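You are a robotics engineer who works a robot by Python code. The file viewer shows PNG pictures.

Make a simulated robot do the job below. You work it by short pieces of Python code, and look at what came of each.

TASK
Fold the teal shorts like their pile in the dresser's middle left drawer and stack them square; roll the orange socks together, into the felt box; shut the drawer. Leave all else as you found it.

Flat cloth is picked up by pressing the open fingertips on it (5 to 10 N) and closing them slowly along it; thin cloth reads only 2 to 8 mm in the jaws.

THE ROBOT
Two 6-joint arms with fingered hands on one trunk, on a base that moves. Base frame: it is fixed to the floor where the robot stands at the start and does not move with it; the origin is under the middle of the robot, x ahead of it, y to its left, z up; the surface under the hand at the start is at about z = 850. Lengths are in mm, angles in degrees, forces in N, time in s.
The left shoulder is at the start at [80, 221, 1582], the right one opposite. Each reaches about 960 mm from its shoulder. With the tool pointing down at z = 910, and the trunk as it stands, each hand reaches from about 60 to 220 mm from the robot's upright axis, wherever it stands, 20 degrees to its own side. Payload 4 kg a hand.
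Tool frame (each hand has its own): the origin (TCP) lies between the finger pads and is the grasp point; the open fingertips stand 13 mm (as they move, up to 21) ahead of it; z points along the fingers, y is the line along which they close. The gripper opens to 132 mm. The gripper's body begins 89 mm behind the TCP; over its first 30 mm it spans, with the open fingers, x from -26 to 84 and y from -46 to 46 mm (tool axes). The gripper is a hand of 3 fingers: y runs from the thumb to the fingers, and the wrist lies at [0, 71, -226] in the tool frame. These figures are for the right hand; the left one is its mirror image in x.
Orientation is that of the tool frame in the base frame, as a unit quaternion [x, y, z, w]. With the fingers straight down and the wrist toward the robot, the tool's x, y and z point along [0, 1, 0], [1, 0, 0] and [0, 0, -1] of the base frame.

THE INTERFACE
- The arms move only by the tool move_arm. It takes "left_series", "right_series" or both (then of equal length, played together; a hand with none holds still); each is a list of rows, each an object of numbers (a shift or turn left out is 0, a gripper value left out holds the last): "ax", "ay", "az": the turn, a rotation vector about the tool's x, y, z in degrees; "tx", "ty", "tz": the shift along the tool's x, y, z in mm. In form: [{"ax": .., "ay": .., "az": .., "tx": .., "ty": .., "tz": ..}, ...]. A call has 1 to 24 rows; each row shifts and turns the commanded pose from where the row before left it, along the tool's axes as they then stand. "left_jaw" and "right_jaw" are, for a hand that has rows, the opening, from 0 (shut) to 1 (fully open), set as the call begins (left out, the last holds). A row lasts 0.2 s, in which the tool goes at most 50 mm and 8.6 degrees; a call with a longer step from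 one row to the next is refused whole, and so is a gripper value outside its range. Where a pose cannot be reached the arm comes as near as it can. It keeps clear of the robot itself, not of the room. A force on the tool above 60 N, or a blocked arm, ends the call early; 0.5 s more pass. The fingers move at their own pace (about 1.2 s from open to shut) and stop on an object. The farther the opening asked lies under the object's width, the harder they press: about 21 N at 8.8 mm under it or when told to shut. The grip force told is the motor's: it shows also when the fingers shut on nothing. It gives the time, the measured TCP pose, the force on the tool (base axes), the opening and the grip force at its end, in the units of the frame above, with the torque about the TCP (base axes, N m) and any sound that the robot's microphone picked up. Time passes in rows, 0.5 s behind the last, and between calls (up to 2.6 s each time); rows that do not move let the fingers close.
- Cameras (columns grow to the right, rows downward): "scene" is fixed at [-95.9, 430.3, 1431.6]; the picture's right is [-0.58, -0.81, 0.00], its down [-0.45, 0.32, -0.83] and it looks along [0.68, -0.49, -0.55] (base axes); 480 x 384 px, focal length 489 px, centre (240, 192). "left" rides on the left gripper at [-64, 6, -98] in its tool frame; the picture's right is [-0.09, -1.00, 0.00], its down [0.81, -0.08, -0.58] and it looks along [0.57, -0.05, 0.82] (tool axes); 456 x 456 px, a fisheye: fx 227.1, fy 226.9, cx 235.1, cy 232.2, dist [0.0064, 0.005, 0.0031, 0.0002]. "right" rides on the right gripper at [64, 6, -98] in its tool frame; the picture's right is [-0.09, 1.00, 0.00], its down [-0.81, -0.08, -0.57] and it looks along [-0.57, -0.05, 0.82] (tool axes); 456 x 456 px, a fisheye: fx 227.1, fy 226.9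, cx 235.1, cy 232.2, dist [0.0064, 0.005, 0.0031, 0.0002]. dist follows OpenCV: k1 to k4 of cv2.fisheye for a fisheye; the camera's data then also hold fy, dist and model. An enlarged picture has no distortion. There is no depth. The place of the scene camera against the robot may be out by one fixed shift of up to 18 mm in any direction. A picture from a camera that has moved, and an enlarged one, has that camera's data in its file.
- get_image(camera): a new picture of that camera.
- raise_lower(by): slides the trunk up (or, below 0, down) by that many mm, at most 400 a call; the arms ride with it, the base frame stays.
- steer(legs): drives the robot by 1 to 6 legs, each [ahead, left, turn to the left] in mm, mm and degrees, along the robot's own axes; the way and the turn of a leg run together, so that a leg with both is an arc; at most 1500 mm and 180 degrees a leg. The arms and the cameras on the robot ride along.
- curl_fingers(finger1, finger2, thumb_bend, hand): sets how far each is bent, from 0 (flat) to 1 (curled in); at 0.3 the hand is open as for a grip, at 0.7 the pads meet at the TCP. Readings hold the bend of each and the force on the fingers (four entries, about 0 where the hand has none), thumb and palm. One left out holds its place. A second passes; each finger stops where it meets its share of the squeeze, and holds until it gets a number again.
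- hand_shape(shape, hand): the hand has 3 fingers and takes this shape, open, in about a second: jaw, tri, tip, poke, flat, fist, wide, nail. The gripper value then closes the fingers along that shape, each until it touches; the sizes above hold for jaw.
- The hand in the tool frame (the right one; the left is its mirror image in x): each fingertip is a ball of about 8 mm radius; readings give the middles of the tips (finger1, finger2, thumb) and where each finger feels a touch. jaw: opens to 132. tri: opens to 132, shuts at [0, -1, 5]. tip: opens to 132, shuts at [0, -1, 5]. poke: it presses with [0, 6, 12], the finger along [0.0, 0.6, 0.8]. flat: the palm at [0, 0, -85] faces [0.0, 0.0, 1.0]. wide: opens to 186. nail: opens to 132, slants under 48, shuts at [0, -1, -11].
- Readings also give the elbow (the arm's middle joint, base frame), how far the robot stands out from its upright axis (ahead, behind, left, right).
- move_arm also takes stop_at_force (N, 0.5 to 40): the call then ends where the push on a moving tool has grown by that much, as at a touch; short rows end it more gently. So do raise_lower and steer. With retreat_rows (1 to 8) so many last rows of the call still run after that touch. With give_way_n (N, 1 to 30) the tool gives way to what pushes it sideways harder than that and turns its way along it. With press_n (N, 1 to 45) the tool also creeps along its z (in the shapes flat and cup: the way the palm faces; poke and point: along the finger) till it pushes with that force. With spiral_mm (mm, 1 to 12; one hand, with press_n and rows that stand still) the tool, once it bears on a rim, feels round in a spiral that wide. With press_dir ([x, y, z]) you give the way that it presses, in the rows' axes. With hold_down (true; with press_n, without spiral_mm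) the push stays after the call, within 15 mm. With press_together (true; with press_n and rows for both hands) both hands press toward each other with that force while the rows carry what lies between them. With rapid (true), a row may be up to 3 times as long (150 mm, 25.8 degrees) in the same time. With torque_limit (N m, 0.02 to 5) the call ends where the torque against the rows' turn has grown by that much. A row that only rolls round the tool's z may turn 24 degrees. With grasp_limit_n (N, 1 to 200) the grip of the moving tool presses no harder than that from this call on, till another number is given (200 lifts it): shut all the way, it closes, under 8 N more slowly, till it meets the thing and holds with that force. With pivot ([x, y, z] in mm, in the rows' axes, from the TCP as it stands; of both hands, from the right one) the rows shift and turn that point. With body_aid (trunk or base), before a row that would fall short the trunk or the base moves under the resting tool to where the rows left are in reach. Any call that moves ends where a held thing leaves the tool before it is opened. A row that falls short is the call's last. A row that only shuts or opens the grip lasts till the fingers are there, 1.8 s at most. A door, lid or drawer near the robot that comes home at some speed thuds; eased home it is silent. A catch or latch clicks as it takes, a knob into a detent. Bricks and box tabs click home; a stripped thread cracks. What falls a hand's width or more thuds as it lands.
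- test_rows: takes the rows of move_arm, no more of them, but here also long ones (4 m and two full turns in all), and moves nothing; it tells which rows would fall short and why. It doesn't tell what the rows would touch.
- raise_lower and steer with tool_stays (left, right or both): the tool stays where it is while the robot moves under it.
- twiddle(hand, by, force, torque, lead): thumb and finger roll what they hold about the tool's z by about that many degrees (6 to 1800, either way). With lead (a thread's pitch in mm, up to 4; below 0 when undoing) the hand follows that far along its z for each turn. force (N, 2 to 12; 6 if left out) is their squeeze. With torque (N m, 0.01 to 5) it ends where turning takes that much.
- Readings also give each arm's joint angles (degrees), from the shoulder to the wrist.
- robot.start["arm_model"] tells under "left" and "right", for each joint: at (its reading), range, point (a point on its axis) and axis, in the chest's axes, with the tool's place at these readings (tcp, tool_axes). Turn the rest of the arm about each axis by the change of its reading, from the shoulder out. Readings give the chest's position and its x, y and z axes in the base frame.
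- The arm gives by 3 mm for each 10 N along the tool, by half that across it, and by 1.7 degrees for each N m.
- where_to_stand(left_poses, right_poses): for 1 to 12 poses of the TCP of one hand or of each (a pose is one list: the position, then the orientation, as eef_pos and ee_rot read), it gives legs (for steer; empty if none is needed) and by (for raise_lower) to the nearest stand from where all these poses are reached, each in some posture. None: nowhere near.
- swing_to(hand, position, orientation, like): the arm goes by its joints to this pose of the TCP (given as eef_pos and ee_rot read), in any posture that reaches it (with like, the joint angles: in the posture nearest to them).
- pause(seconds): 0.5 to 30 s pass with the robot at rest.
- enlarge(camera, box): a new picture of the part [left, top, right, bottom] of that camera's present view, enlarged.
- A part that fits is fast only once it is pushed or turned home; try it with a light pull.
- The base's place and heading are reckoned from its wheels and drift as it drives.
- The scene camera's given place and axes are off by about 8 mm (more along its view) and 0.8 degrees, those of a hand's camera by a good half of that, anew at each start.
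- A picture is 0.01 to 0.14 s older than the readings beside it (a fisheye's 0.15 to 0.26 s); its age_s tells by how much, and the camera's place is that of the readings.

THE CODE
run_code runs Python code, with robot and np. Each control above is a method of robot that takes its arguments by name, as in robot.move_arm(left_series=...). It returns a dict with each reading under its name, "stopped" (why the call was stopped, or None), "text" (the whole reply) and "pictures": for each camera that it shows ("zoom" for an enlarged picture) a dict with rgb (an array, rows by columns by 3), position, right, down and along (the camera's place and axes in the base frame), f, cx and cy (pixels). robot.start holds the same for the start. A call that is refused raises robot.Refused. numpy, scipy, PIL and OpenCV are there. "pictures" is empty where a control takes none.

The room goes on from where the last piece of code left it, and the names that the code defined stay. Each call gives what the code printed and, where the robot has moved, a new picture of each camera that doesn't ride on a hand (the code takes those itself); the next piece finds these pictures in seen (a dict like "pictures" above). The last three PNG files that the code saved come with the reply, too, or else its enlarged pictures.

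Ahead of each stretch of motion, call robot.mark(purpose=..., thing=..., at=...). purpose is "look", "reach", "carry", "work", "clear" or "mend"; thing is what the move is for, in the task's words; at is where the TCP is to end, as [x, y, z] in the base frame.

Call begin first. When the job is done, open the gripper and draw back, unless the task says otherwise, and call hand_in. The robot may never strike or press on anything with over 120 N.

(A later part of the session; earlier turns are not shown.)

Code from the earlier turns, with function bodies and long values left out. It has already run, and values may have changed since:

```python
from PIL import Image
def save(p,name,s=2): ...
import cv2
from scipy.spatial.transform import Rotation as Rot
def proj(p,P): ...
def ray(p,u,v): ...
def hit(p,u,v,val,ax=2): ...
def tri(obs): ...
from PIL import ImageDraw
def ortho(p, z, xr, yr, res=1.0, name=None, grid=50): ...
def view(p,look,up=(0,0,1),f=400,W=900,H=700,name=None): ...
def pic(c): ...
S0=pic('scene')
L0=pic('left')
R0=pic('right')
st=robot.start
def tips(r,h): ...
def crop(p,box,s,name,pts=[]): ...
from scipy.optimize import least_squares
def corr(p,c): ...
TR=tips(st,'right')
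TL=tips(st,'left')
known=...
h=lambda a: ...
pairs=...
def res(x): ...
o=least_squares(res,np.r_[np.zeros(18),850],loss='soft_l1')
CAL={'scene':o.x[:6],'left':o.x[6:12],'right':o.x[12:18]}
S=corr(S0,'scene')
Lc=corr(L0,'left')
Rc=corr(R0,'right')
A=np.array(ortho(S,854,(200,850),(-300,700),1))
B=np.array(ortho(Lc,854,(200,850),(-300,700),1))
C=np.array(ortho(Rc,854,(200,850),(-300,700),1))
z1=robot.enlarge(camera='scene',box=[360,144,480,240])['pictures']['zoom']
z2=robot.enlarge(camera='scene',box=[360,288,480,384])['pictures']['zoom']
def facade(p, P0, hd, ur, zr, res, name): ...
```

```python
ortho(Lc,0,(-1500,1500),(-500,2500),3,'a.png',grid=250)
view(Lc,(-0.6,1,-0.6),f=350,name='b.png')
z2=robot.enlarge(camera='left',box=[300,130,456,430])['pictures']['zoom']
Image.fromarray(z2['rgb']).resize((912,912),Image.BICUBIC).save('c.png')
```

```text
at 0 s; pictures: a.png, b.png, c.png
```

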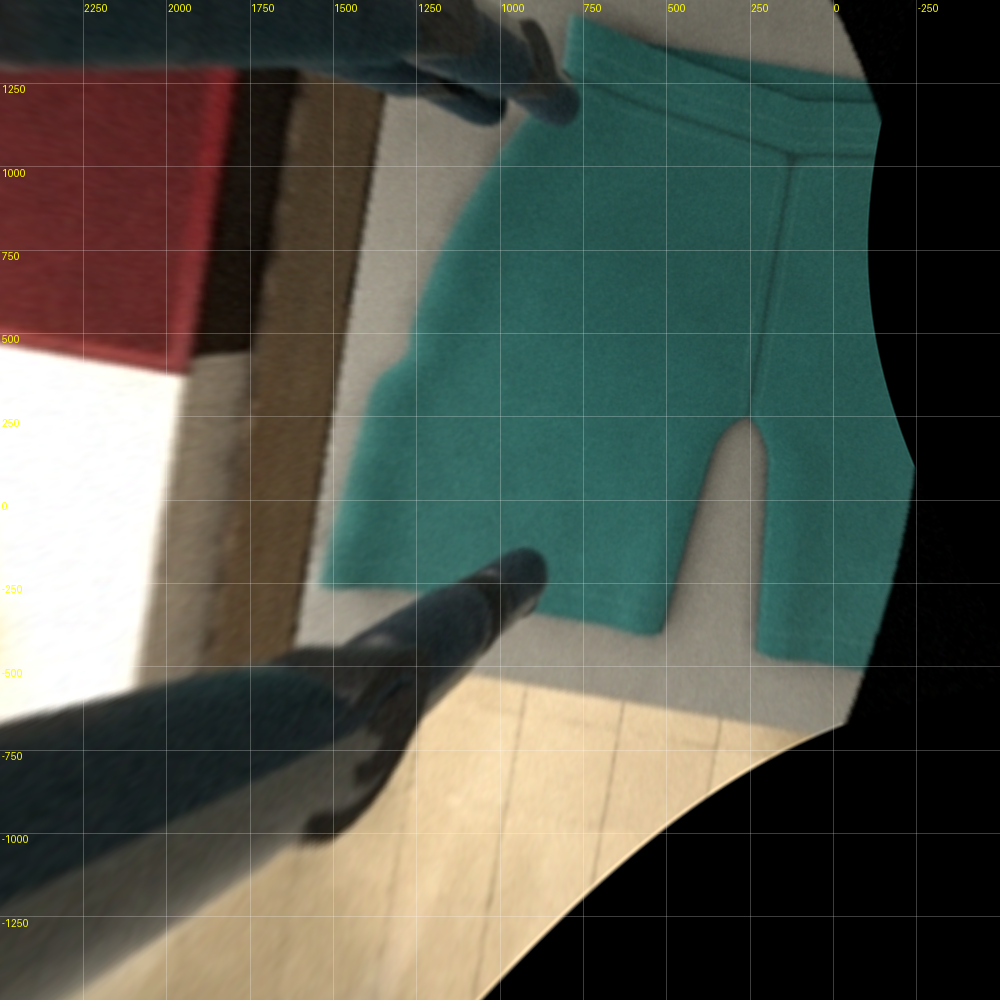

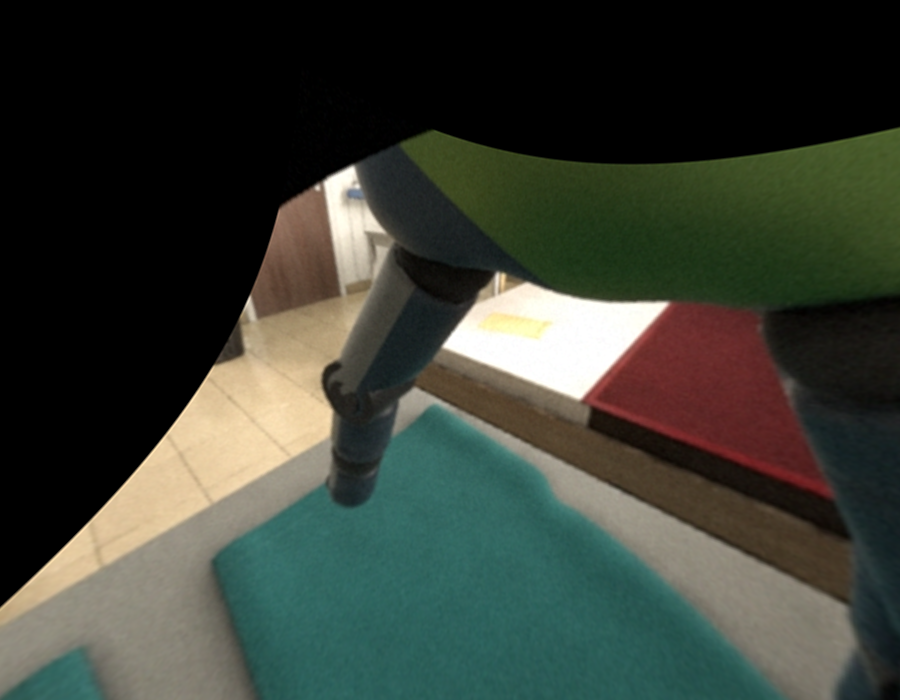

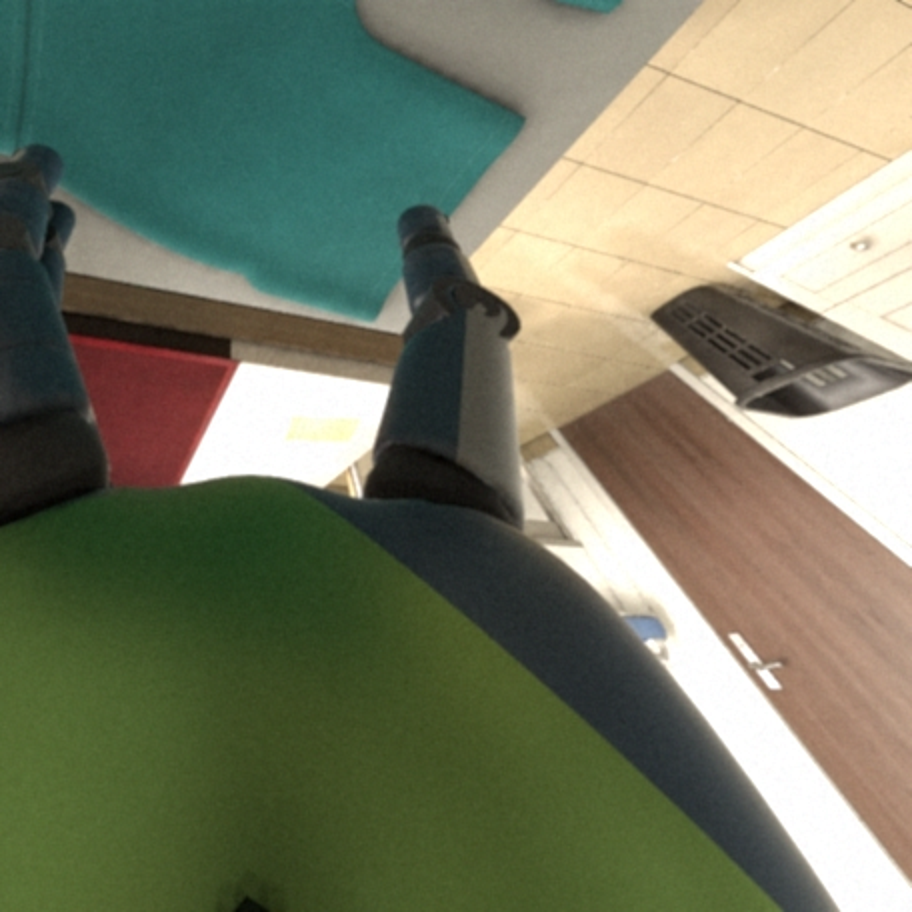

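```python
AM=robot.start['arm_model']
IDX=[0,1,3,4,5,6]
def rotm(a,t):
    K=np.array([[0,-a[2],a[1]],[a[2],0,-a[0]],[-a[1],a[0],0]]); return np.eye(3)+np.sin(t)*K+(1-np.cos(t))*K@K
MD={}
for hh in ['left','right']:
    m=AM[hh]; ax=np.array(m['axis'],float); nn=np.linalg.norm(ax,axis=1); nn[2]=1
    MD[hh]=dict(at=np.array(m['at']),ax=ax/nn[:,None],pt=np.array(m['point']),tcp=np.array(m['tcp']),R=Rot.from_matrix(np.array(m['tool_axes']).T).as_matrix(),rg=np.array(m['range']))
def fk(hh,q):
    m=MD[hh];R=np.eye(3);t=np.zeros(3);pts=[];axs=[]
    for i in IDX:
        pts.append(R@m['pt'][i]+t);axs.append(R@m['ax'][i])
        Ri=rotm(m['ax'][i],np.radians(q[i]-m['at'][i])); t=t+R@(m['pt'][i]-Ri@m['pt'][i]); R=R@Ri
    return R@m['tcp']+t,R@m['R'],np.array(pts),np.array(axs)
def ik(hh,p,R,q0,it=60):
    q=np.array(q0,float);rg=MD[hh]['rg']
    for k in range(it):
        P,Q,pts,axs=fk(hh,q)
        e=np.r_[p-P,200*Rot.from_matrix(R@Q.T).as_rotvec()]
        if np.linalg.norm(e)<.3: break
        J=np.vstack([np.cross(axs,P-pts).T,200*axs.T])
        dq=np.degrees(J.T@np.linalg.solve(J@J.T+25*np.eye(6),e)); dq*=min(1,20/np.abs(dq).max())
        q[IDX]+=dq; q=np.clip(q,rg[:,0],rg[:,1])
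    return q,np.linalg.norm(e)
def margin(hh,q):
    rg=MD[hh]['rg'][IDX];x=q[IDX]; return np.minimum(x-rg[:,0],rg[:,1]-x).min()
def Rz(a): return rotm(np.array([0,0,1.]),np.radians(a))
RD=np.array([[0,1,0],[1,0,0],[0,0,-1.]])
def down(yaw): return Rz(yaw)@RD   # tool y (thumb->fingers) has heading yaw
for hh,sg in [('left',1)]:
  for dz in [-720,-620,-520,-420]:
    for x,y in [(400,200),(550,200),(700,200),(400,0),(550,0),(700,0),(550,-150)]:
        out=[]
        for yaw in range(-180,180,30):
            best=None
            for q0 in [MD[hh]['at'],[0,30,0,60,60,-70,-90],[0,30,0,60,-60,-70,90],[0,30,0,60,100,60,60],[0,30,0,60,-100,60,-60]]:
                q,e=ik(hh,np.array([x,y,dz]),down(yaw),q0,40)
                if e<1 and (best is None or margin(hh,q)>best): best=margin(hh,q)
            out.append('  --' if best is None else '%4d'%best)
        print(dz,x,y,''.join(out))
```

```text
-720 400 200   --  50  44  25  11   2   0   4  14  29  49  41
-720 550 200   --  47  51  35  24  --  --  --  27  37  54  40
-720 700 200   --  --  --  --  --  --  --  --  --  --  --  --
-720 400 0   49  45  27  14   6   4   8  17  32  51  38   0
-720 550 0   38  41  18  --  --  --  --  --  --  36  48   2
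-720 700 0   --  --  --  --  --  --  --  --  --  --  --  --
-720 550 -150   --  --  --  --  --  --  --  --  --  --  --  --
-620 400 200   --  37  31  12  --  --  --  --  --  16  36  31
-620 550 200   --  36  36  19   4  --  --  --   6  21  39  30
-620 700 200   --  41  25  --  --  --  --  --  --  --  29  36
-620 400 0   38  32  13  --  --  --  --   2  18  37  28  --
-620 550 0   27  43  26  13   5   3   4   9  21  38  39  --
-620 700 0   24  --  --  --  --  --  --  --  --  --  --  12
-620 550 -150   46  37  --  --  --  --  --  --  24  45  26   4
-520 400 200   --  22  18  --  --  --  --  --  --   4  23  21
-520 550 200   --  28  23   6  --  --  --  --  --   9  26  23
-520 700 200   --  31  35  22  --  --  --  --  --  23  37  27
-520 400 0   30  19   1  --  --  --  --  --   6  24  22  --
-520 550 0   20  30  13  --  --  --  --  --   8  24  31  --
-520 700 0   18  46  22  --  --  --  --  --  --  32  43   6
-520 550 -150   36  30  15   6  --  --   8  10  22  38  19   2
-420 400 200   --   9   4  --  --  --  --  --  --  --   8   8
-420 550 200   --  22  11  --  --  --  --  --  --  --  13  17
-420 700 200   --  25  23   9  --  --  --  --  --  10  25  21
-420 400 0   19   6  --  --  --  --  --  --  --  10  16  --
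-420 550 0   15  17   2  --  --  --  --  --  --  12  25  --
-420 700 0   13  33  20  11  --  --  --  --  12  24  35   3
-420 550 -150   30  18   3  --  --  --  --  --  11  25  14   0
at 0 s; pictures: none, as the robot has not moved
```

```python
from scipy.spatial.transform import Slerp
ST=dict(robot.start)
def upd(r,quiet=False):
    ST.update({k:v for k,v in r.items() if k!='pictures'})
    if not quiet:
        print('t',r.get('time'),'stopped',r.get('stopped'),'base',r.get('robot x, y, heading'),'chest',r.get('chest position'))
        for hh in ['left','right']:
            if hh+'_eef_pos' in r: print(' ',hh,'W',W(r[hh+'_eef_pos']),'F',r[hh+'_force'],'open',r[hh+'_opening'],'grip',r[hh+'_finger_force'],'q',r[hh+'_joint angles'])
        for k in r:
            if 'sound' in k or 'heard' in k: print(k,r[k])
    return r
RW=Rz(-10)
def B(p): return RW@np.asarray(p,float)      # work frame -> base
def W(p): return np.asarray(p,float)@RW       # base -> work frame
def pose(hh): return np.array(ST[hh+'_eef_pos'],float),Rot.from_quat(ST[hh+'_ee_rot']).as_matrix()
def chest(): return np.array(ST['chest position'],float),np.array(ST['chest axes'],float).T
def frame(z,y):
    z=np.array(z,float);z/=np.linalg.norm(z);y=np.array(y,float);y=y-z*(y@z);y/=np.linalg.norm(y);return np.stack([np.cross(y,z),y,z],1)
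def aim(hd,pitch,roll=0):
    # tool z at heading hd, pitch below the horizon; tool y up; then roll about z
    z=Rz(hd)@np.array([np.cos(np.radians(pitch)),0,-np.sin(np.radians(pitch))]); y=Rz(hd)@np.array([np.sin(np.radians(pitch)),0,np.cos(np.radians(pitch))])
    return frame(z,y)@Rz(roll)
def seg_n(a,b,step,ang):
    return max(1,int(np.ceil(max(np.linalg.norm(b[0]-a[0])/step,np.degrees(Rot.from_matrix(a[1].T@b[1]).magnitude())/ang)-1e-6)))
def interp(a,b,n):
    rv=Rot.from_matrix(a[1].T@b[1]).as_rotvec()
    return [(a[0]+(b[0]-a[0])*t,a[1]@Rot.from_rotvec(rv*t).as_matrix()) for t in np.arange(1,n+1)/n]
def plan(wl=None,wr=None,step=40,ang=7.5,start=None):
    Ws={k:v for k,v in [('left',wl),('right',wr)] if v}
    cur={k:(start[k] if start and k in start else pose(k)) for k in Ws}; out={k:[cur[k]] for k in Ws}
    for i in range(max(len(v) for v in Ws.values())):
        tg={k:(Ws[k][min(i,len(Ws[k])-1)]) for k in Ws}
        stp=min([tg[k][2] if len(tg[k])>2 else step for k in Ws])
        tg={k:(np.array(tg[k][0],float),tg[k][1]) for k in Ws}
        n=max(seg_n(cur[k],tg[k],stp,ang) for k in Ws)
        for k in Ws: out[k]+=interp(cur[k],tg[k],n); cur[k]=tg[k]
    return out
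def rows(ps):
    o=[]
    for a,b in zip(ps[:-1],ps[1:]):
        t=a[1].T@(b[0]-a[0]); r=np.degrees(Rot.from_matrix(a[1].T@b[1]).as_rotvec())
        o.append(dict(zip(['tx','ty','tz','ax','ay','az'],[round(float(x),3) for x in np.r_[t,r]])))
    return o
def check(P,ch=None,q0=None,verbose=True):
    c,C=ch or chest(); res={}
    for k,ps in P.items():
        q=np.array(q0[k] if q0 else ST[k+'_joint angles'],float); worst=0;mm=999;jump=0;qs=[]
        for p,R in ps:
            q2,e=ik(k,C.T@(p-c),C.T@R,q); 
            if qs: jump=max(jump,np.abs(q2-q).max())
            q=q2;worst=max(worst,e);qs.append(q);mm=min(mm,margin(k,q)) if len(qs)>1 else mm
        res[k]=q
        if verbose: print(' ',k,'rows',len(ps)-1,'err %.1f margin %.0f jump %.0f'%(worst,mm,jump),'end q',q,'min|j6| %.0f'%min(abs(x[5]) for x in qs))
    return res
def run(P,lj=None,rj=None,quiet=False,hold=0,**kw):
    R={k:rows(v)+[{'tx':0.0}]*hold for k,v in P.items()}; n=len(next(iter(R.values())))
    nc=int(np.ceil(n/24)); sz=int(np.ceil(n/nc))
    for i in range(0,n,sz):
        a={k+'_series':v[i:i+sz] for k,v in R.items()}
        if lj is not None and 'left' in R: a['left_jaw']=lj
        if rj is not None and 'right' in R: a['right_jaw']=rj
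        r=upd(robot.move_arm(**a,**kw),quiet or i+sz<n)
        if r['stopped']: print('STOPPED',r['stopped']); break
    return r
def test(P):
    a={k+'_series':rows(v)[:24] for k,v in P.items()}
    print(robot.test_rows(**a)['text'])
def leg(xy,hd):
    x,y,h0=ST['robot x, y, heading']; d=Rz(-h0)[:2,:2]@(np.array(xy[:2])-[x,y]); th=np.radians(hd-h0)
    if abs(th)>1e-4: d=Rz(-np.degrees(th)/2)[:2,:2]@d*(th/2)/np.sin(th/2)
    return [float(d[0]),float(d[1]),float(hd-h0)]
def cp(c): return corr(pic(c),c)
c0,C0=chest()
P=plan([((640,185,1581-455),aim(0,5))],[((520,-130,1581-270),aim(30,50))])
qq=check(P); test(P)
# drawer pull with the trunk lowered by 560
ch=(np.array([5,0,1021.]),np.eye(3))
P2=plan([((805,185,520),aim(0,5)),((400,185,520),aim(0,5))],None,start={'left':(np.array([640,185,566.]),aim(0,5))})
q=check(P2,ch,qq); print(fk('left',q['left'])[2]+ch[0])
print(leg(B([-80,466,0]),-100))
```

```text
left rows 12 err 4.5 margin 0 jump 17 end q [ -6.   -5.9   0.  104.1  -5.3 -53.5   7.4] min|j6| 54
  right rows 12 err 297.9 margin 0 jump 17 end q [  -7.1   23.5    0.   147.     0.1 -115.   -22.8] min|j6| 115
left hand would fall short: row 1 (row 1: joint 5 at its end (1 is at the shoulder); short by 13.0 mm and 4.0 degrees; another posture of the arm reaches the last pose; with body_aid the robot looks for a place from which the rows are in reach)
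right hand would fall short: row 1, 2, 3, 4, 5, 6, 7, 8, 9, 10, 11, 12 (row 1: joint 5 at its end (1 is at the shoulder); short by 30.0 mm and 4.0 degrees; no clear posture reaches the last pose from here; it does with the tool turned by [15.0, -26.0, 0.0] degrees about the base axes; with body_aid the robot looks for a place from which the rows are in reach)
left fingertips at the last pose, as now bent (base frame): [[650.0, 171.0, 1200.0], [650.0, 195.0, 1201.0], [636.0, 184.0, 1052.0]]
right fingertips at the last pose, as now bent (base frame): [[564.0, -91.0, 1356.0], [576.0, -112.0, 1356.0], [471.0, -159.0, 1261.0]]
  left rows 16 err 0.1 margin 24 jump 11 end q [-19.1 -41.7   0.  120.  -22.4 -37.2  32. ] min|j6| 37
[[  79.5  219.4 1125.2]
 [  79.8  219.5 1021.6]
 [-128.1  292.1  715.7]
 [ -34.   259.6  656.6]
 [ 181.4  185.1  610.1]
 [ 230.9  185.1  560.6]]
[-409.01210576455895, 350.5822941687285, -100.2]
at 0 s; pictures: scene
```

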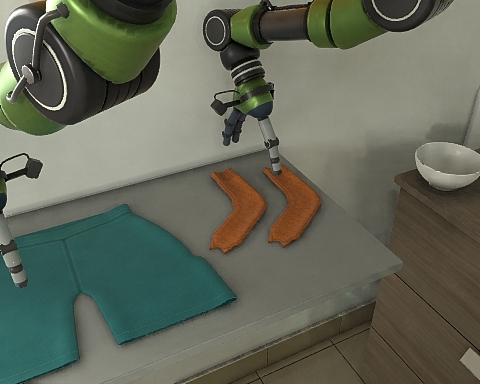

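```python
ch0=chest()
tgt=np.array([640,200,340.+560])
outs=[]
for x in [450,520,590]:
  for y in [-200,-100]:
    for z in [1200,1240,1280]:
      d=tgt-np.array([x,y,z]); hd=np.degrees(np.arctan2(d[1],d[0])); pt=np.degrees(np.arctan2(-d[2],np.hypot(d[0],d[1])))
      for roll in [-150,-120,-90,-60,-30,0,30,60,90,120,150]:
        R=aim(hd,pt,roll); q,e=ik('right',ch0[1].T@(np.array([x,y,z])-ch0[0]),ch0[1].T@R,ST['right_joint angles'],80)
        if e<1 and margin('right',q)>5: outs.append((margin('right',q),x,y,z,round(hd),round(pt),roll,q))
outs.sort(key=lambda a:-a[0])
for o_ in outs[:25]: print(o_)
```

```text
(np.float64(35.89082594806976), 590, -100, 1200, 81, 45, -150, array([  9.5,  12.2,   0. ,  99.6,  75. , -75.8, 136.1]))
(np.float64(32.61614748710198), 520, -200, 1200, 73, 36, -150, array([ 27.5,   2. ,   0. , 106.7,  87.7, -82.4, 132.8]))
(np.float64(30.989947999727292), 520, -200, 1240, 73, 39, -150, array([ 26.7,   4.2,   0. , 113.4,  83.3, -83.6, 141. ]))
(np.float64(29.15304971984098), 590, -100, 1200, 81, 45, -60, array([   0.4,   13.1,    0. ,  110.7,   13.2,  -85.8, -123.4]))
(np.float64(28.7566153074427), 590, -200, 1200, 83, 37, -60, array([  16.9,   14.7,    0. ,  104.6,   30.8,  -86.2, -136. ]))
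(np.float64(28.412224908516464), 520, -100, 1200, 68, 43, -150, array([ 10. ,  -4.7,   0. , 118.6,  70.1, -65.3, 141.7]))
(np.float64(28.02565660718068), 590, -100, 1240, 81, 48, -150, array([  8.6,  14.9,   0. , 105.2,  69.7, -79. , 144. ]))
(np.float64(27.568329632723476), 590, -200, 1200, 83, 37, -150, array([ 23.1,  17.1,   0. ,  87.8,  88.7, -87.4, 128.6]))
(np.float64(26.67424032020385), 450, -200, 1200, 65, 34, -150, array([ 34. , -12.5,   0. , 120.3,  88.6, -79.7, 132.3]))
(np.float64(26.663897986000052), 590, -200, 1240, 83, 40, -150, array([ 22.4,  18.7,   0. ,  94.6,  85. , -88.3, 136. ]))
(np.float64(25.572142315995762), 520, -200, 1200, 73, 36, -60, array([  19.3,    1.3,    0. ,  121.4,   27.4,  -86. , -128.5]))
(np.float64(25.052301370898277), 590, -200, 1280, 83, 43, -150, array([ 21.8,  21.3,   0. ,  99.9,  81.9, -89.9, 142.9]))
(np.float64(24.068695691506747), 590, -100, 1280, 81, 51, -90, array([   0.9,   18. ,    0. ,  118. ,   22.2,  -86.5, -147.9]))
(np.float64(22.989777221954284), 520, -200, 1280, 73, 42, -150, array([ 25.9,   7.5,   0. , 118.7,  79.5, -85.8, 149. ]))
(np.float64(22.132807379234876), 450, -100, 1200, 58, 40, 150, array([ 15.1, -11.1,   0. , 123. ,  86.9, -92.9,  89.3]))
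(np.float64(22.063037217108928), 590, -200, 1240, 83, 40, -60, array([  15.6,   17.9,    0. ,  109.2,   27.2,  -92.9, -133.2]))
(np.float64(21.837654131822745), 590, -100, 1240, 81, 48, -90, array([   2.2,   13.4,    0. ,  115. ,   25.7,  -78.7, -150.2]))
(np.float64(21.034041082364254), 590, -100, 1240, 81, 48, -60, array([  -1.1,   17.2,    0. ,  114.1,    9.5,  -94. , -122.7]))
(np.float64(21.006178765793095), 590, -100, 1280, 81, 51, -150, array([  7.7,  18.5,   0. , 109.4,  65.4, -82.9, 151. ]))
(np.float64(20.795803229597965), 520, -200, 1240, 73, 39, -60, array([  17.7,    5.4,    0. ,  126.1,   23.7,  -94.2, -125.5]))
(np.float64(20.585519475121032), 520, -100, 1240, 68, 46, -150, array([  8.8,  -1.2,   0. , 124.4,  62.8, -69.9, 151.4]))
(np.float64(19.770515180428347), 520, -100, 1200, 68, 43, -60, array([  -2.1,   -0.7,    0. ,  127.2,    5. ,  -86. , -110. ]))
(np.float64(19.676042937818224), 520, -100, 1200, 68, 43, -90, array([   1.2,   -5.4,    0. ,  127.3,   19.1,  -66.3, -139.8]))
(np.float64(19.53404172555291), 450, -200, 1240, 65, 38, -150, array([ 33. , -10.2,   0. , 127.5,  83.6, -80.8, 141.3]))
(np.float64(18.56328806812823), 590, -100, 1200, 81, 45, -90, array([   3.6,    9.6,    0. ,  110.8,   30.2,  -70.8, -153.4]))
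at 0 s; pictures: none, as the robot has not moved
```

```python
def jpath(hh,tgt,n,q0=None,seed=None,ch=None,st=None):
    c,C=ch or chest(); qa=np.array(q0 if q0 is not None else ST[hh+'_joint angles'],float); st=st or pose(hh)
    qb,e=ik(hh,C.T@(np.array(tgt[0],float)-c),C.T@tgt[1],qa if seed is None else seed,120)
    assert e<1,('unreachable',hh,e,qb)
    F=[fk(hh,qa+(qb-qa)*t)[:2] for t in np.linspace(0,1,n+1)]; F=[(c+C@p,C@R) for p,R in F]
    dp0=st[0]-F[0][0]; dr0=Rot.from_matrix(st[1]@F[0][1].T).as_rotvec(); dp1=np.array(tgt[0],float)-F[-1][0]; dr1=Rot.from_matrix(tgt[1]@F[-1][1].T).as_rotvec()
    return [(p+dp0*(1-t)+dp1*t,Rot.from_rotvec(dr0*(1-t)+dr1*t).as_matrix()@R) for (p,R),t in zip(F,np.linspace(0,1,n+1))]
def maxstep(ps):
    return max(np.linalg.norm(b[0]-a[0]) for a,b in zip(ps[:-1],ps[1:])),max(np.degrees(Rot.from_matrix(a[1].T@b[1]).magnitude()) for a,b in zip(ps[:-1],ps[1:]))
def jplan(tl=None,tr=None,step=42,ang=7.8,seeds={}):
    T={k:v for k,v in [('left',tl),('right',tr)] if v}
    ms=[maxstep(jpath(k,v,30,seed=seeds.get(k))) for k,v in T.items()]
    n=int(np.ceil(max(max(a*30/step,b*30/ang) for a,b in ms)))
    return {k:jpath(k,v,n,seed=seeds.get(k)) for k,v in T.items()}
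P=jplan(((640,225,1581-440),aim(0,5)),((590,-130,1240),aim(80,45,-60)))
qq=check(P); test(P)
for k in P: print(np.array([p for p,R in P[k]])[::2], maxstep(P[k]))
```

```text
left rows 21 err 0.3 margin 4 jump 3 end q [  0.7  -6.    0.  106.8   0.6 -55.7  -0.8] min|j6| 56
  right rows 21 err 0.2 margin 1 jump 7 end q [   4.2   16.3    0.   113.9   14.9  -92.9 -124.5] min|j6| 93
every row is in reach
left fingertips at the last pose, as now bent (base frame): [[650.0, 211.0, 1216.0], [650.0, 235.0, 1216.0], [636.0, 224.0, 1067.0]]
right fingertips at the last pose, as now bent (base frame): [[523.0, -97.0, 1256.0], [537.0, -85.0, 1271.0], [648.0, -166.0, 1212.0]]
[[ 554.2  394.6  949.7]
 [ 575.5  383.4  939.8]
 [ 595.8  370.6  936.1]
 [ 614.3  356.2  938.7]
 [ 630.5  340.3  947.5]
 [ 643.7  323.3  962.5]
 [ 653.3  305.4  983.4]
 [ 658.7  287.  1010. ]
 [ 659.6  268.5 1041.9]
 [ 655.6  250.4 1078.4]
 [ 646.5  233.2 1119.2]] (np.float64(24.15171907489254), np.float64(4.144679523789862))
[[ 561.   -81.9  950.1]
 [ 591.5  -67.4  968.1]
 [ 616.5  -56.4  993.7]
 [ 634.7  -49.3 1024.9]
 [ 645.5  -46.7 1059.2]
 [ 649.   -48.6 1094.3]
 [ 645.8  -54.9 1127.9]
 [ 637.4  -65.2 1158.7]
 [ 625.3  -79.4 1185.9]
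 [ 611.4  -97.2 1209.5]
 [ 597.  -118.3 1230.2]] (np.float64(19.24243730222408), np.float64(7.607178183114254))
at 0 s; pictures: scene
```

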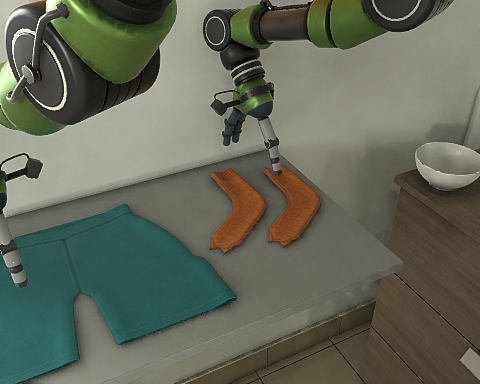

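```python
def body(hh,p,R,q,op=60,ch=None):
    c,C=ch or chest(); s=1 if hh=='right' else -1
    loc=[((12,op/2+8,5),9),((-12,op/2+8,5),9),((0,-op/2-9,4),9),((12,op/4+40,-50),14),((-12,op/4+40,-50),14),((0,-op/4-40,-50),14),((0,0,-115),50),((s*72,6,-105),24),((0,20,-165),48),((0,71,-226),62)]
    o=[(p+R@np.array(a,float),r) for a,r in loc]
    pts=fk(hh,q)[2]@C.T+c
    for t in np.linspace(0,1,5)[1:]: o.append((pts[4]+(pts[2]-pts[4])*t,55 if t<1 else 75))
    for t in np.linspace(0,1,5)[1:]: o.append((pts[2]+(pts[1]-pts[2])*t,70))
    return o
BOX={'wall':((720,-2000,0),(900,2000,2500)),'table':((261,-120,815),(720,636,850)),'dresser':((-1100,-900,0),(545,-360,802))}
def boxd(p,b):
    d=np.maximum(np.maximum(np.array(b[0])-p,p-np.array(b[1])),0); return np.linalg.norm(d)
def clear(P,op=60,ch=None,q0=None,boxes=None):
    c,C=ch or chest(); bs={}
    for k,ps in P.items():
        q=np.array(q0[k] if q0 else ST[k+'_joint angles'],float); bs[k]=[]
        for p,R in ps:
            q,e=ik(k,C.T@(p-c),C.T@R,q); bs[k].append(body(k,p,R,q,op,(c,C)))
        print(' ',k,{nm:min((round(boxd(W(a),b)-r),i,j) for i,bb in enumerate(bs[k]) for j,(a,r) in enumerate(bb)) for nm,b in (boxes or BOX).items()})
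    for k in ['left','right']:
        if k not in bs and not ch: bs[k]=[body(k,*pose(k),np.array(ST[k+'_joint angles']),op)]*len(next(iter(P.values())))
    if len(bs)==2:
        print('  arms',min((round(np.linalg.norm(a-b)-r-s),i,j,l) for i,(A,Bb) in enumerate(zip(bs['left'],bs['right'])) for j,(a,r) in enumerate(A) for l,(b,s) in enumerate(Bb)))
clear(P,op=110)
P=jplan(((620,225,1581-440),aim(0,5)),((560,-130,1230),aim(80,45,-60)))
check(P);clear(P,op=110)
```

```text
left {'wall': (71, 13, 1), 'table': (50, 6, 2), 'dresser': (640, 21, 13)}
  right {'wall': (11, 4, 9), 'table': (86, 0, 0), 'dresser': (384, 0, 2)}
  arms (233, 21, 7, 1)
  left rows 21 err 0.3 margin 4 jump 4 end q [  0.7  -9.1   0.  109.7   0.6 -55.6  -0.9] min|j6| 56
  right rows 21 err 0.2 margin 1 jump 7 end q [   4.5   11.6    0.   118.8   15.1  -93.  -124.7] min|j6| 93
  left {'wall': (83, 13, 1), 'table': (47, 6, 2), 'dresser': (637, 21, 13)}
  right {'wall': (15, 4, 9), 'table': (86, 0, 0), 'dresser': (377, 21, 13)}
  arms (229, 20, 7, 1)
at 0 s; pictures: none, as the robot has not moved
```

```python
robot.mark(purpose='reach',thing="pull of the dresser's middle left drawer",at=[float(v) for v in B([120,-335,520])])
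run(P,lj=0.4,rj=0.5)
lg=leg(B([-110,466,0]),-100); print(lg,B([-110,466,0]))
r=upd(robot.steer(legs=[lg])); print(r['text'])
```

```text
t 5.5 stopped None base [-2.0, 0.2, 0.2] chest [2.8, -0.1, 1581.4]
  left W [ 570.3  326.8 1142.6] F [-1.9, -3.5, -0.1] open 53.4 grip 0.1 q [0.4, -9.6, 0.0, 110.7, 0.2, -56.2, -0.5]
  right W [ 572.1  -32.1 1231.1] F [-0.7, -0.4, -5.0] open 65.5 grip 0.0 q [4.7, 11.1, 0.0, 119.8, 15.2, -93.5, -124.7]
[-435.24440442203377, 328.6486879964027, -100.2] [-27.4 478.    0. ]
t 10.3 stopped None base [-22.4, 466.7, -101.3] chest [-23.8, 462.8, 1581.4]
  left W [ 103.  -169.1 1142.2] F [-3.0, 2.3, 0.3] open 53.4 grip 0.0 q [0.4, -9.6, 0.0, 110.7, 0.2, -56.2, -0.5]
  right W [-249.5  -99.5 1231. ] F [-0.5, 0.8, -4.9] open 65.5 grip 0.0 q [4.7, 11.2, 0.0, 119.8, 15.2, -93.6, -124.7]
time: 10.3
left_eef_pos: [72.1, -184.4, 1142.2]
left_ee_rot: [0.735, -0.075, -0.066, 0.671]
left_force: [-3.0, 2.3, 0.3]
left_moment: [-0.03, -0.23, 0.56]
left_opening: 53.4
left_finger_force: 0.0
left_shape: jaw
left_bend: [0.54, 0.54, 0.54]
left_finger forces: [0.1, 0.0, 0.1, 0.1, 0.0, 0.0]
left_fingertips: [[-12.2, 34.0, 4.7], [11.6, 32.9, 4.9], [0.7, -36.6, 3.7]]
left_joint angles: [0.4, -9.6, 0.0, 110.7, 0.2, -56.2, -0.5]
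left_elbow: [183.0, 369.0, 1205.0]
right_eef_pos: [-263.0, -54.7, 1231.0]
right_ee_rot: [0.402, 0.832, 0.029, 0.382]
right_force: [-0.5, 0.8, -4.9]
right_moment: [-0.36, -0.41, -0.06]
right_opening: 65.5
right_finger_force: 0.0
right_shape: jaw
right_bend: [0.5, 0.5, 0.5]
right_finger forces: [0.0, 0.0, 0.0, 0.0, 0.0, 0.1]
right_fingertips: [[11.9, 41.3, 4.9], [-12.3, 41.6, 5.6], [-0.3, -41.8, 3.8]]
right_joint angles: [4.7, 11.2, 0.0, 119.8, 15.2, -93.6, -124.7]
right_elbow: [-286.0, 327.0, 1221.0]
trunk travel left (down, up): [-834.0, 6.0]
robot x, y, heading: [-22.4, 466.7, -101.3]
stands out: [640.0, 290.0, 290.0, 300.0]
chest position: [-23.8, 462.8, 1581.4]
chest axes: [[-0.1995, -0.9799, -0.0025], [0.9799, -0.1995, 0.0002], [-0.0007, -0.0024, 1.0]]
cut short: leg 1
at 10 s; pictures: scene
```

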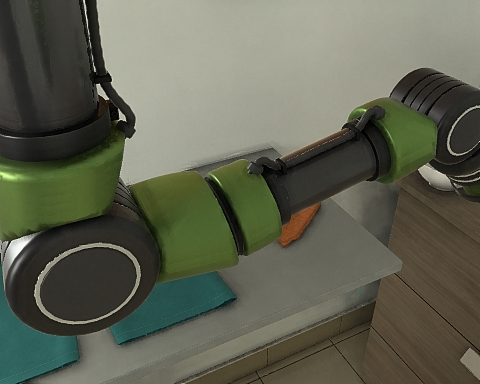

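```python
L1=cp('left');R1=cp('right');S1=cp('scene')
save(L1,'a.png');save(R1,'b.png')
O=B([540,-364,0])
facade(L1,O,-100,(-100,1100),(0,900),1.2,'c.png')
```

```text
at 10 s; pictures: a.png, b.png, c.png
```

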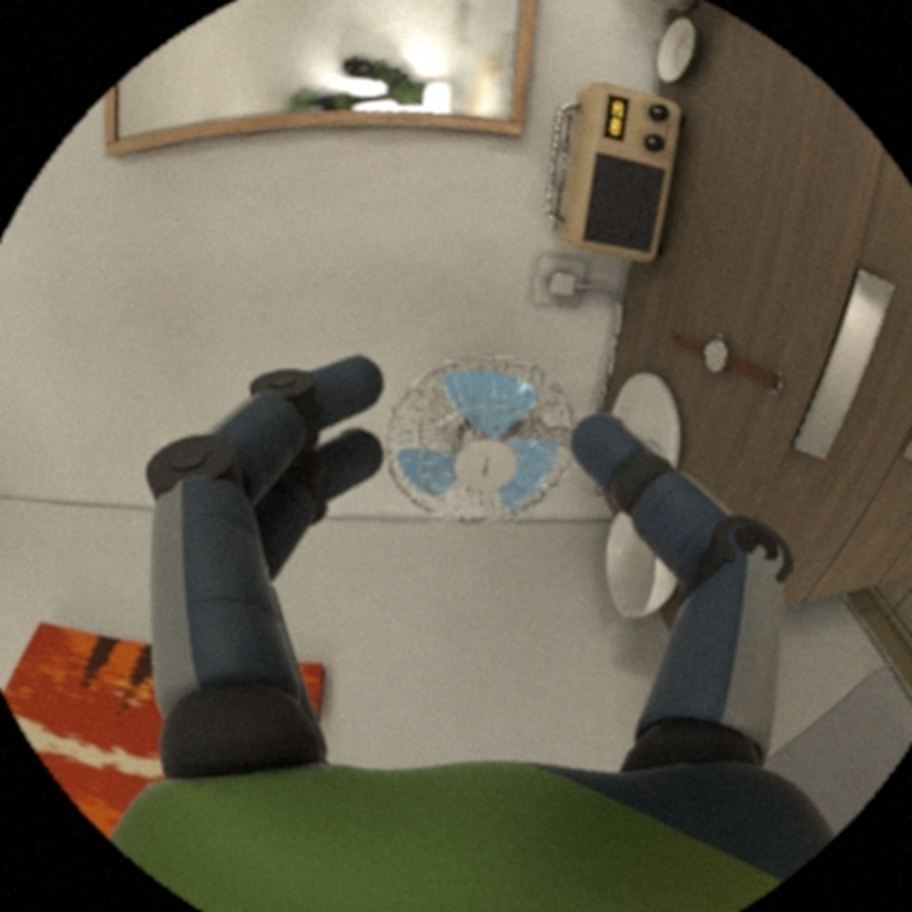

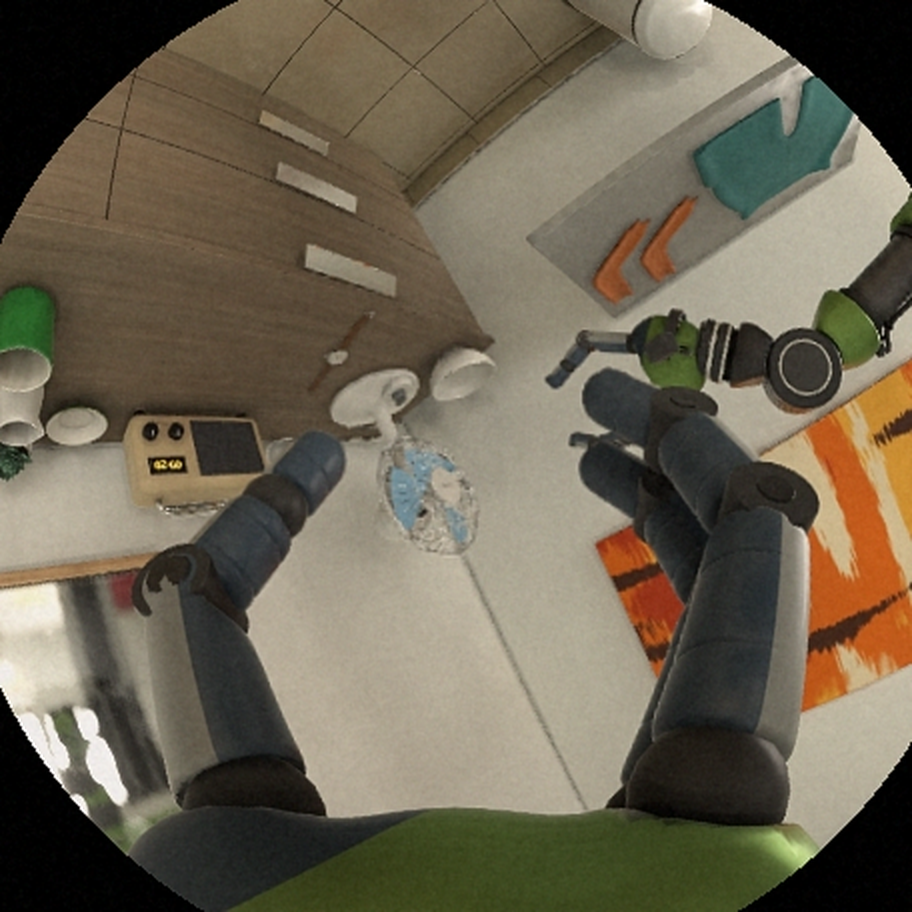

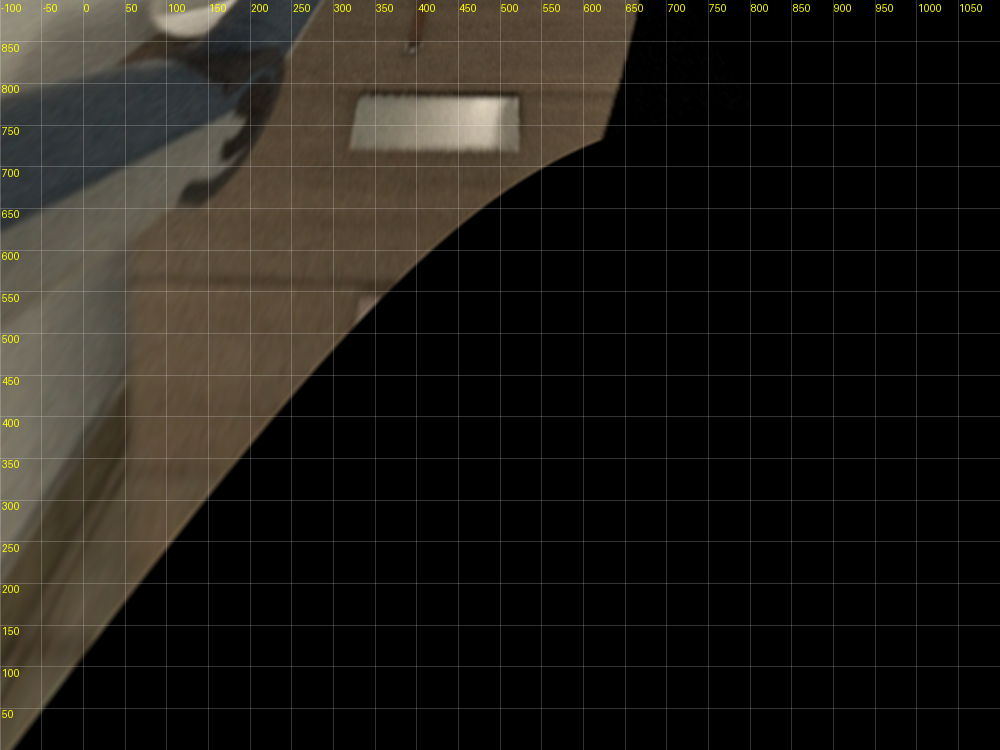

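```python
for nm,a,b in [('BR',(859,269),(305,268)),('FR',(893,284),(308,244)),('BL',(796,447),(395,296)),('FL',(826,459),(397,275))]:
    X,e=tri([(L1,*h(a)),(R1,*h(b))]); print(nm,W(X),e[0])
for nm,a,b in [('mid FL',(920,722),(357,198)),('mid BL',(940,696),(356,212))]:
    X,e=tri([(S,*h(a)),(R1,*h(b))]); print(nm,W(X),e[0])
print('table corner',W(hit(R1,*h((527,239)),850)),W(hit(R1,*h((611,316)),850)),W(hit(R1,*h((794,57)),850)))
print('was',W([236.3,-162.7,850]),W([687.8,-240.9,850]))
print('wheel',W(hit(R1,*h((672,25)),150)),W(hit(R1,*h((672,58)),100)))
z2=robot.enlarge(camera='right',box=[120,40,210,130])['pictures']['zoom']
Image.fromarray(z2['rgb']).resize((912,912),Image.BICUBIC).save('c.png')
```

```text
BR [  17.  -378.2  761.7] 3.125206708960399
FR [  17.  -357.2  727.7] 2.952689903363223
BL [ 219.  -381.   753.9] 3.7397125979260726
FL [ 219.  -358.6  720.2] 4.047374505244009
mid FL [ 239.4 -371.2  440.2] 4.981055062959005
mid BL [ 237.1 -387.7  478.8] 6.686054488818679
table corner [ 217.6 -128.5  850. ] [ 655. -136.  850.] [229.6 394.2 850. ]
was [ 261.  -119.2  850. ] [ 719.2 -117.8  850. ]
wheel [717.4 602.3 150. ] [895.9 587.6 100. ]
at 10 s; pictures: c.png
```

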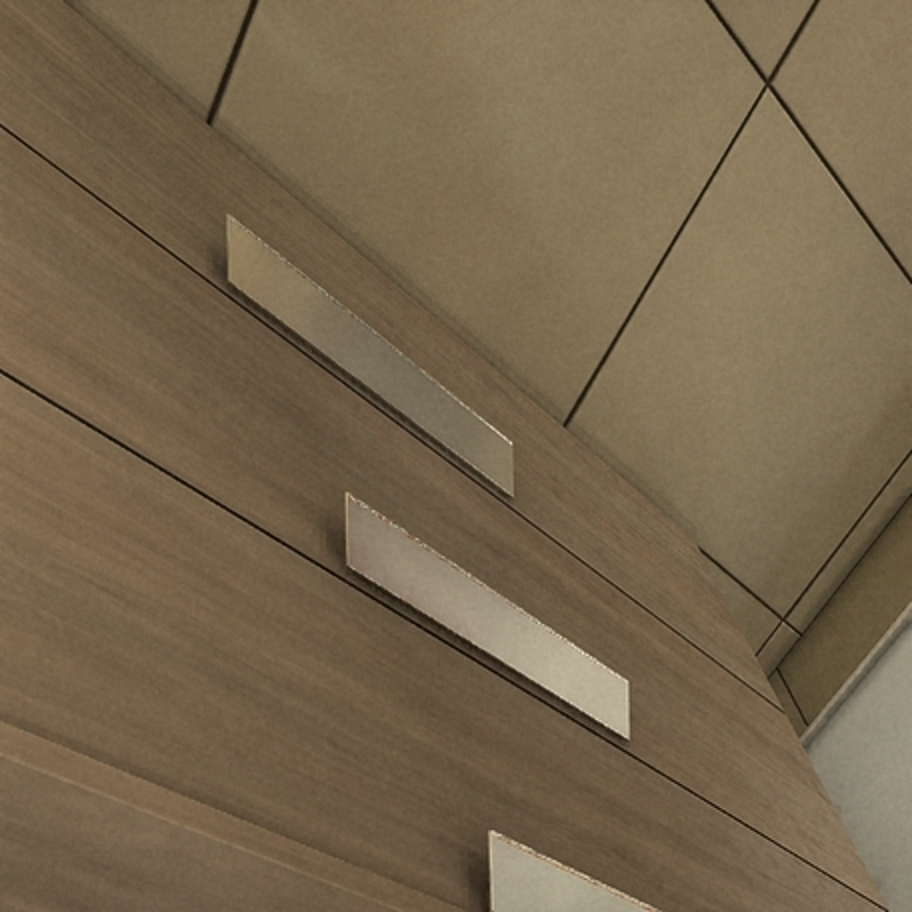

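```python
c,C=chest(); q=np.array(ST['left_joint angles']); pts=fk('left',q)[2]@C.T+c
print(pts); print(proj(S1,pts)); 
print('fk tcp',fk('left',q)[0]@C.T+c, ST['left_eef_pos'])
crop(S1,(0,0,480,384),2,'a.png',proj(S1,pts[2:]))
print(robot.get_image(camera='scene')['pictures']['scene']['position'])
ortho(R1,852,(150,850),(-350,700),1,'b.png')
crop(R1,(250,20,456,170),5,'c.png')
```

```text
[[ 176.3  345.8 1685.5]
 [ 176.4  345.7 1581.9]
 [ 181.5  370.  1205.8]
 [ 159.4  257.4 1189.6]
 [ 115.4   33.5 1234.6]
 [ 105.7  -15.  1185. ]]
[[ -275.4 -1699.8]
 [  -72.   -690.9]
 [   81.5   246.9]
 [  225.2   221.7]
 [  445.4   118.4]
 [  470.8   152.5]]
fk tcp [  72.2 -180.7 1144.2] [72.1, -184.4, 1142.2]
[ -96.   430.2 1431.6]
at 10 s; pictures: a.png, b.png, c.png
```

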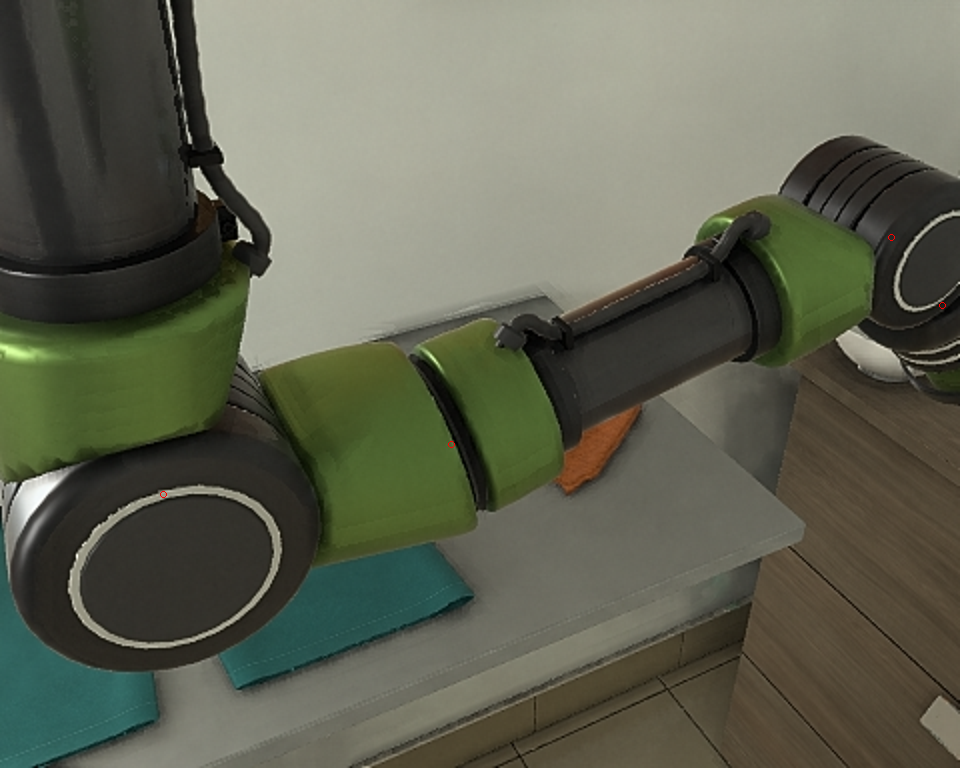

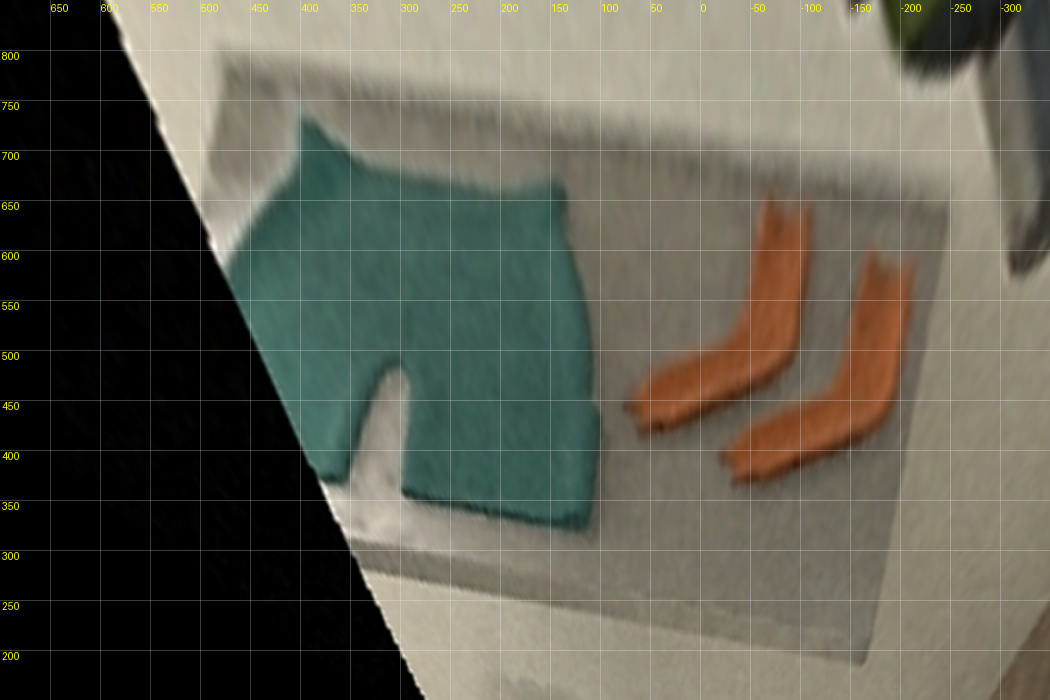

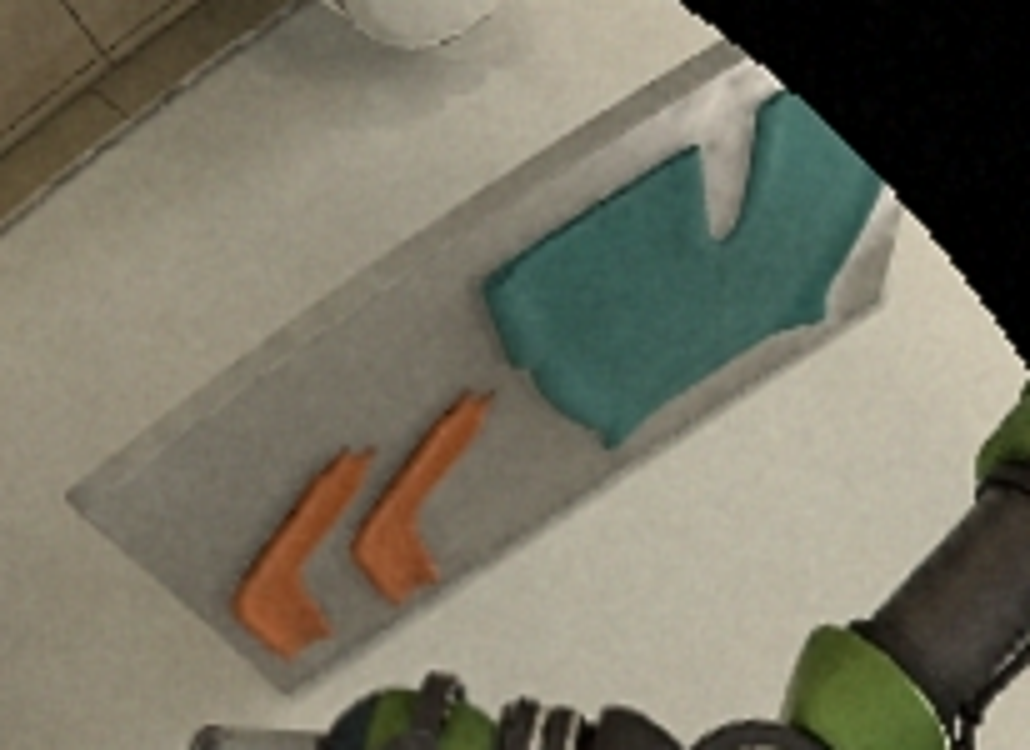

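```python
r=upd(robot.raise_lower(by=-400))
L2=cp('left');R2=cp('right')
if not r['stopped']:
    r=upd(robot.raise_lower(by=-200))
L3=cp('left');R3=cp('right')
save(L2,'a.png');save(L3,'b.png');save(R3,'c.png')
```

```text
t 15.8 stopped None base [-22.4, 466.7, -101.3] chest [-23.2, 464.3, 1181.7]
  left W [ 103.9 -167.6  743.3] F [-3.6, 2.4, 0.7] open 53.4 grip 0.0 q [0.5, -9.6, 0.0, 110.8, 0.3, -56.2, -0.6]
  right W [-249.1  -98.3  832. ] F [-0.4, 0.7, -4.7] open 65.5 grip 0.1 q [4.7, 11.2, 0.0, 119.8, 15.2, -93.6, -124.7]
t 18.8 stopped None base [-22.4, 466.7, -101.3] chest [-23.1, 464.7, 981.4]
  left W [ 102.9 -167.6  543.5] F [-2.9, 2.4, 0.5] open 53.4 grip 0.1 q [0.3, -9.6, 0.0, 110.8, 0.1, -56.3, -0.4]
  right W [-249.   -97.9  632.5] F [-0.5, 0.7, -4.9] open 65.5 grip 0.0 q [4.7, 11.3, 0.0, 119.9, 15.2, -93.7, -124.7]
at 19 s; pictures: scene, a.png, b.png, c.png
```

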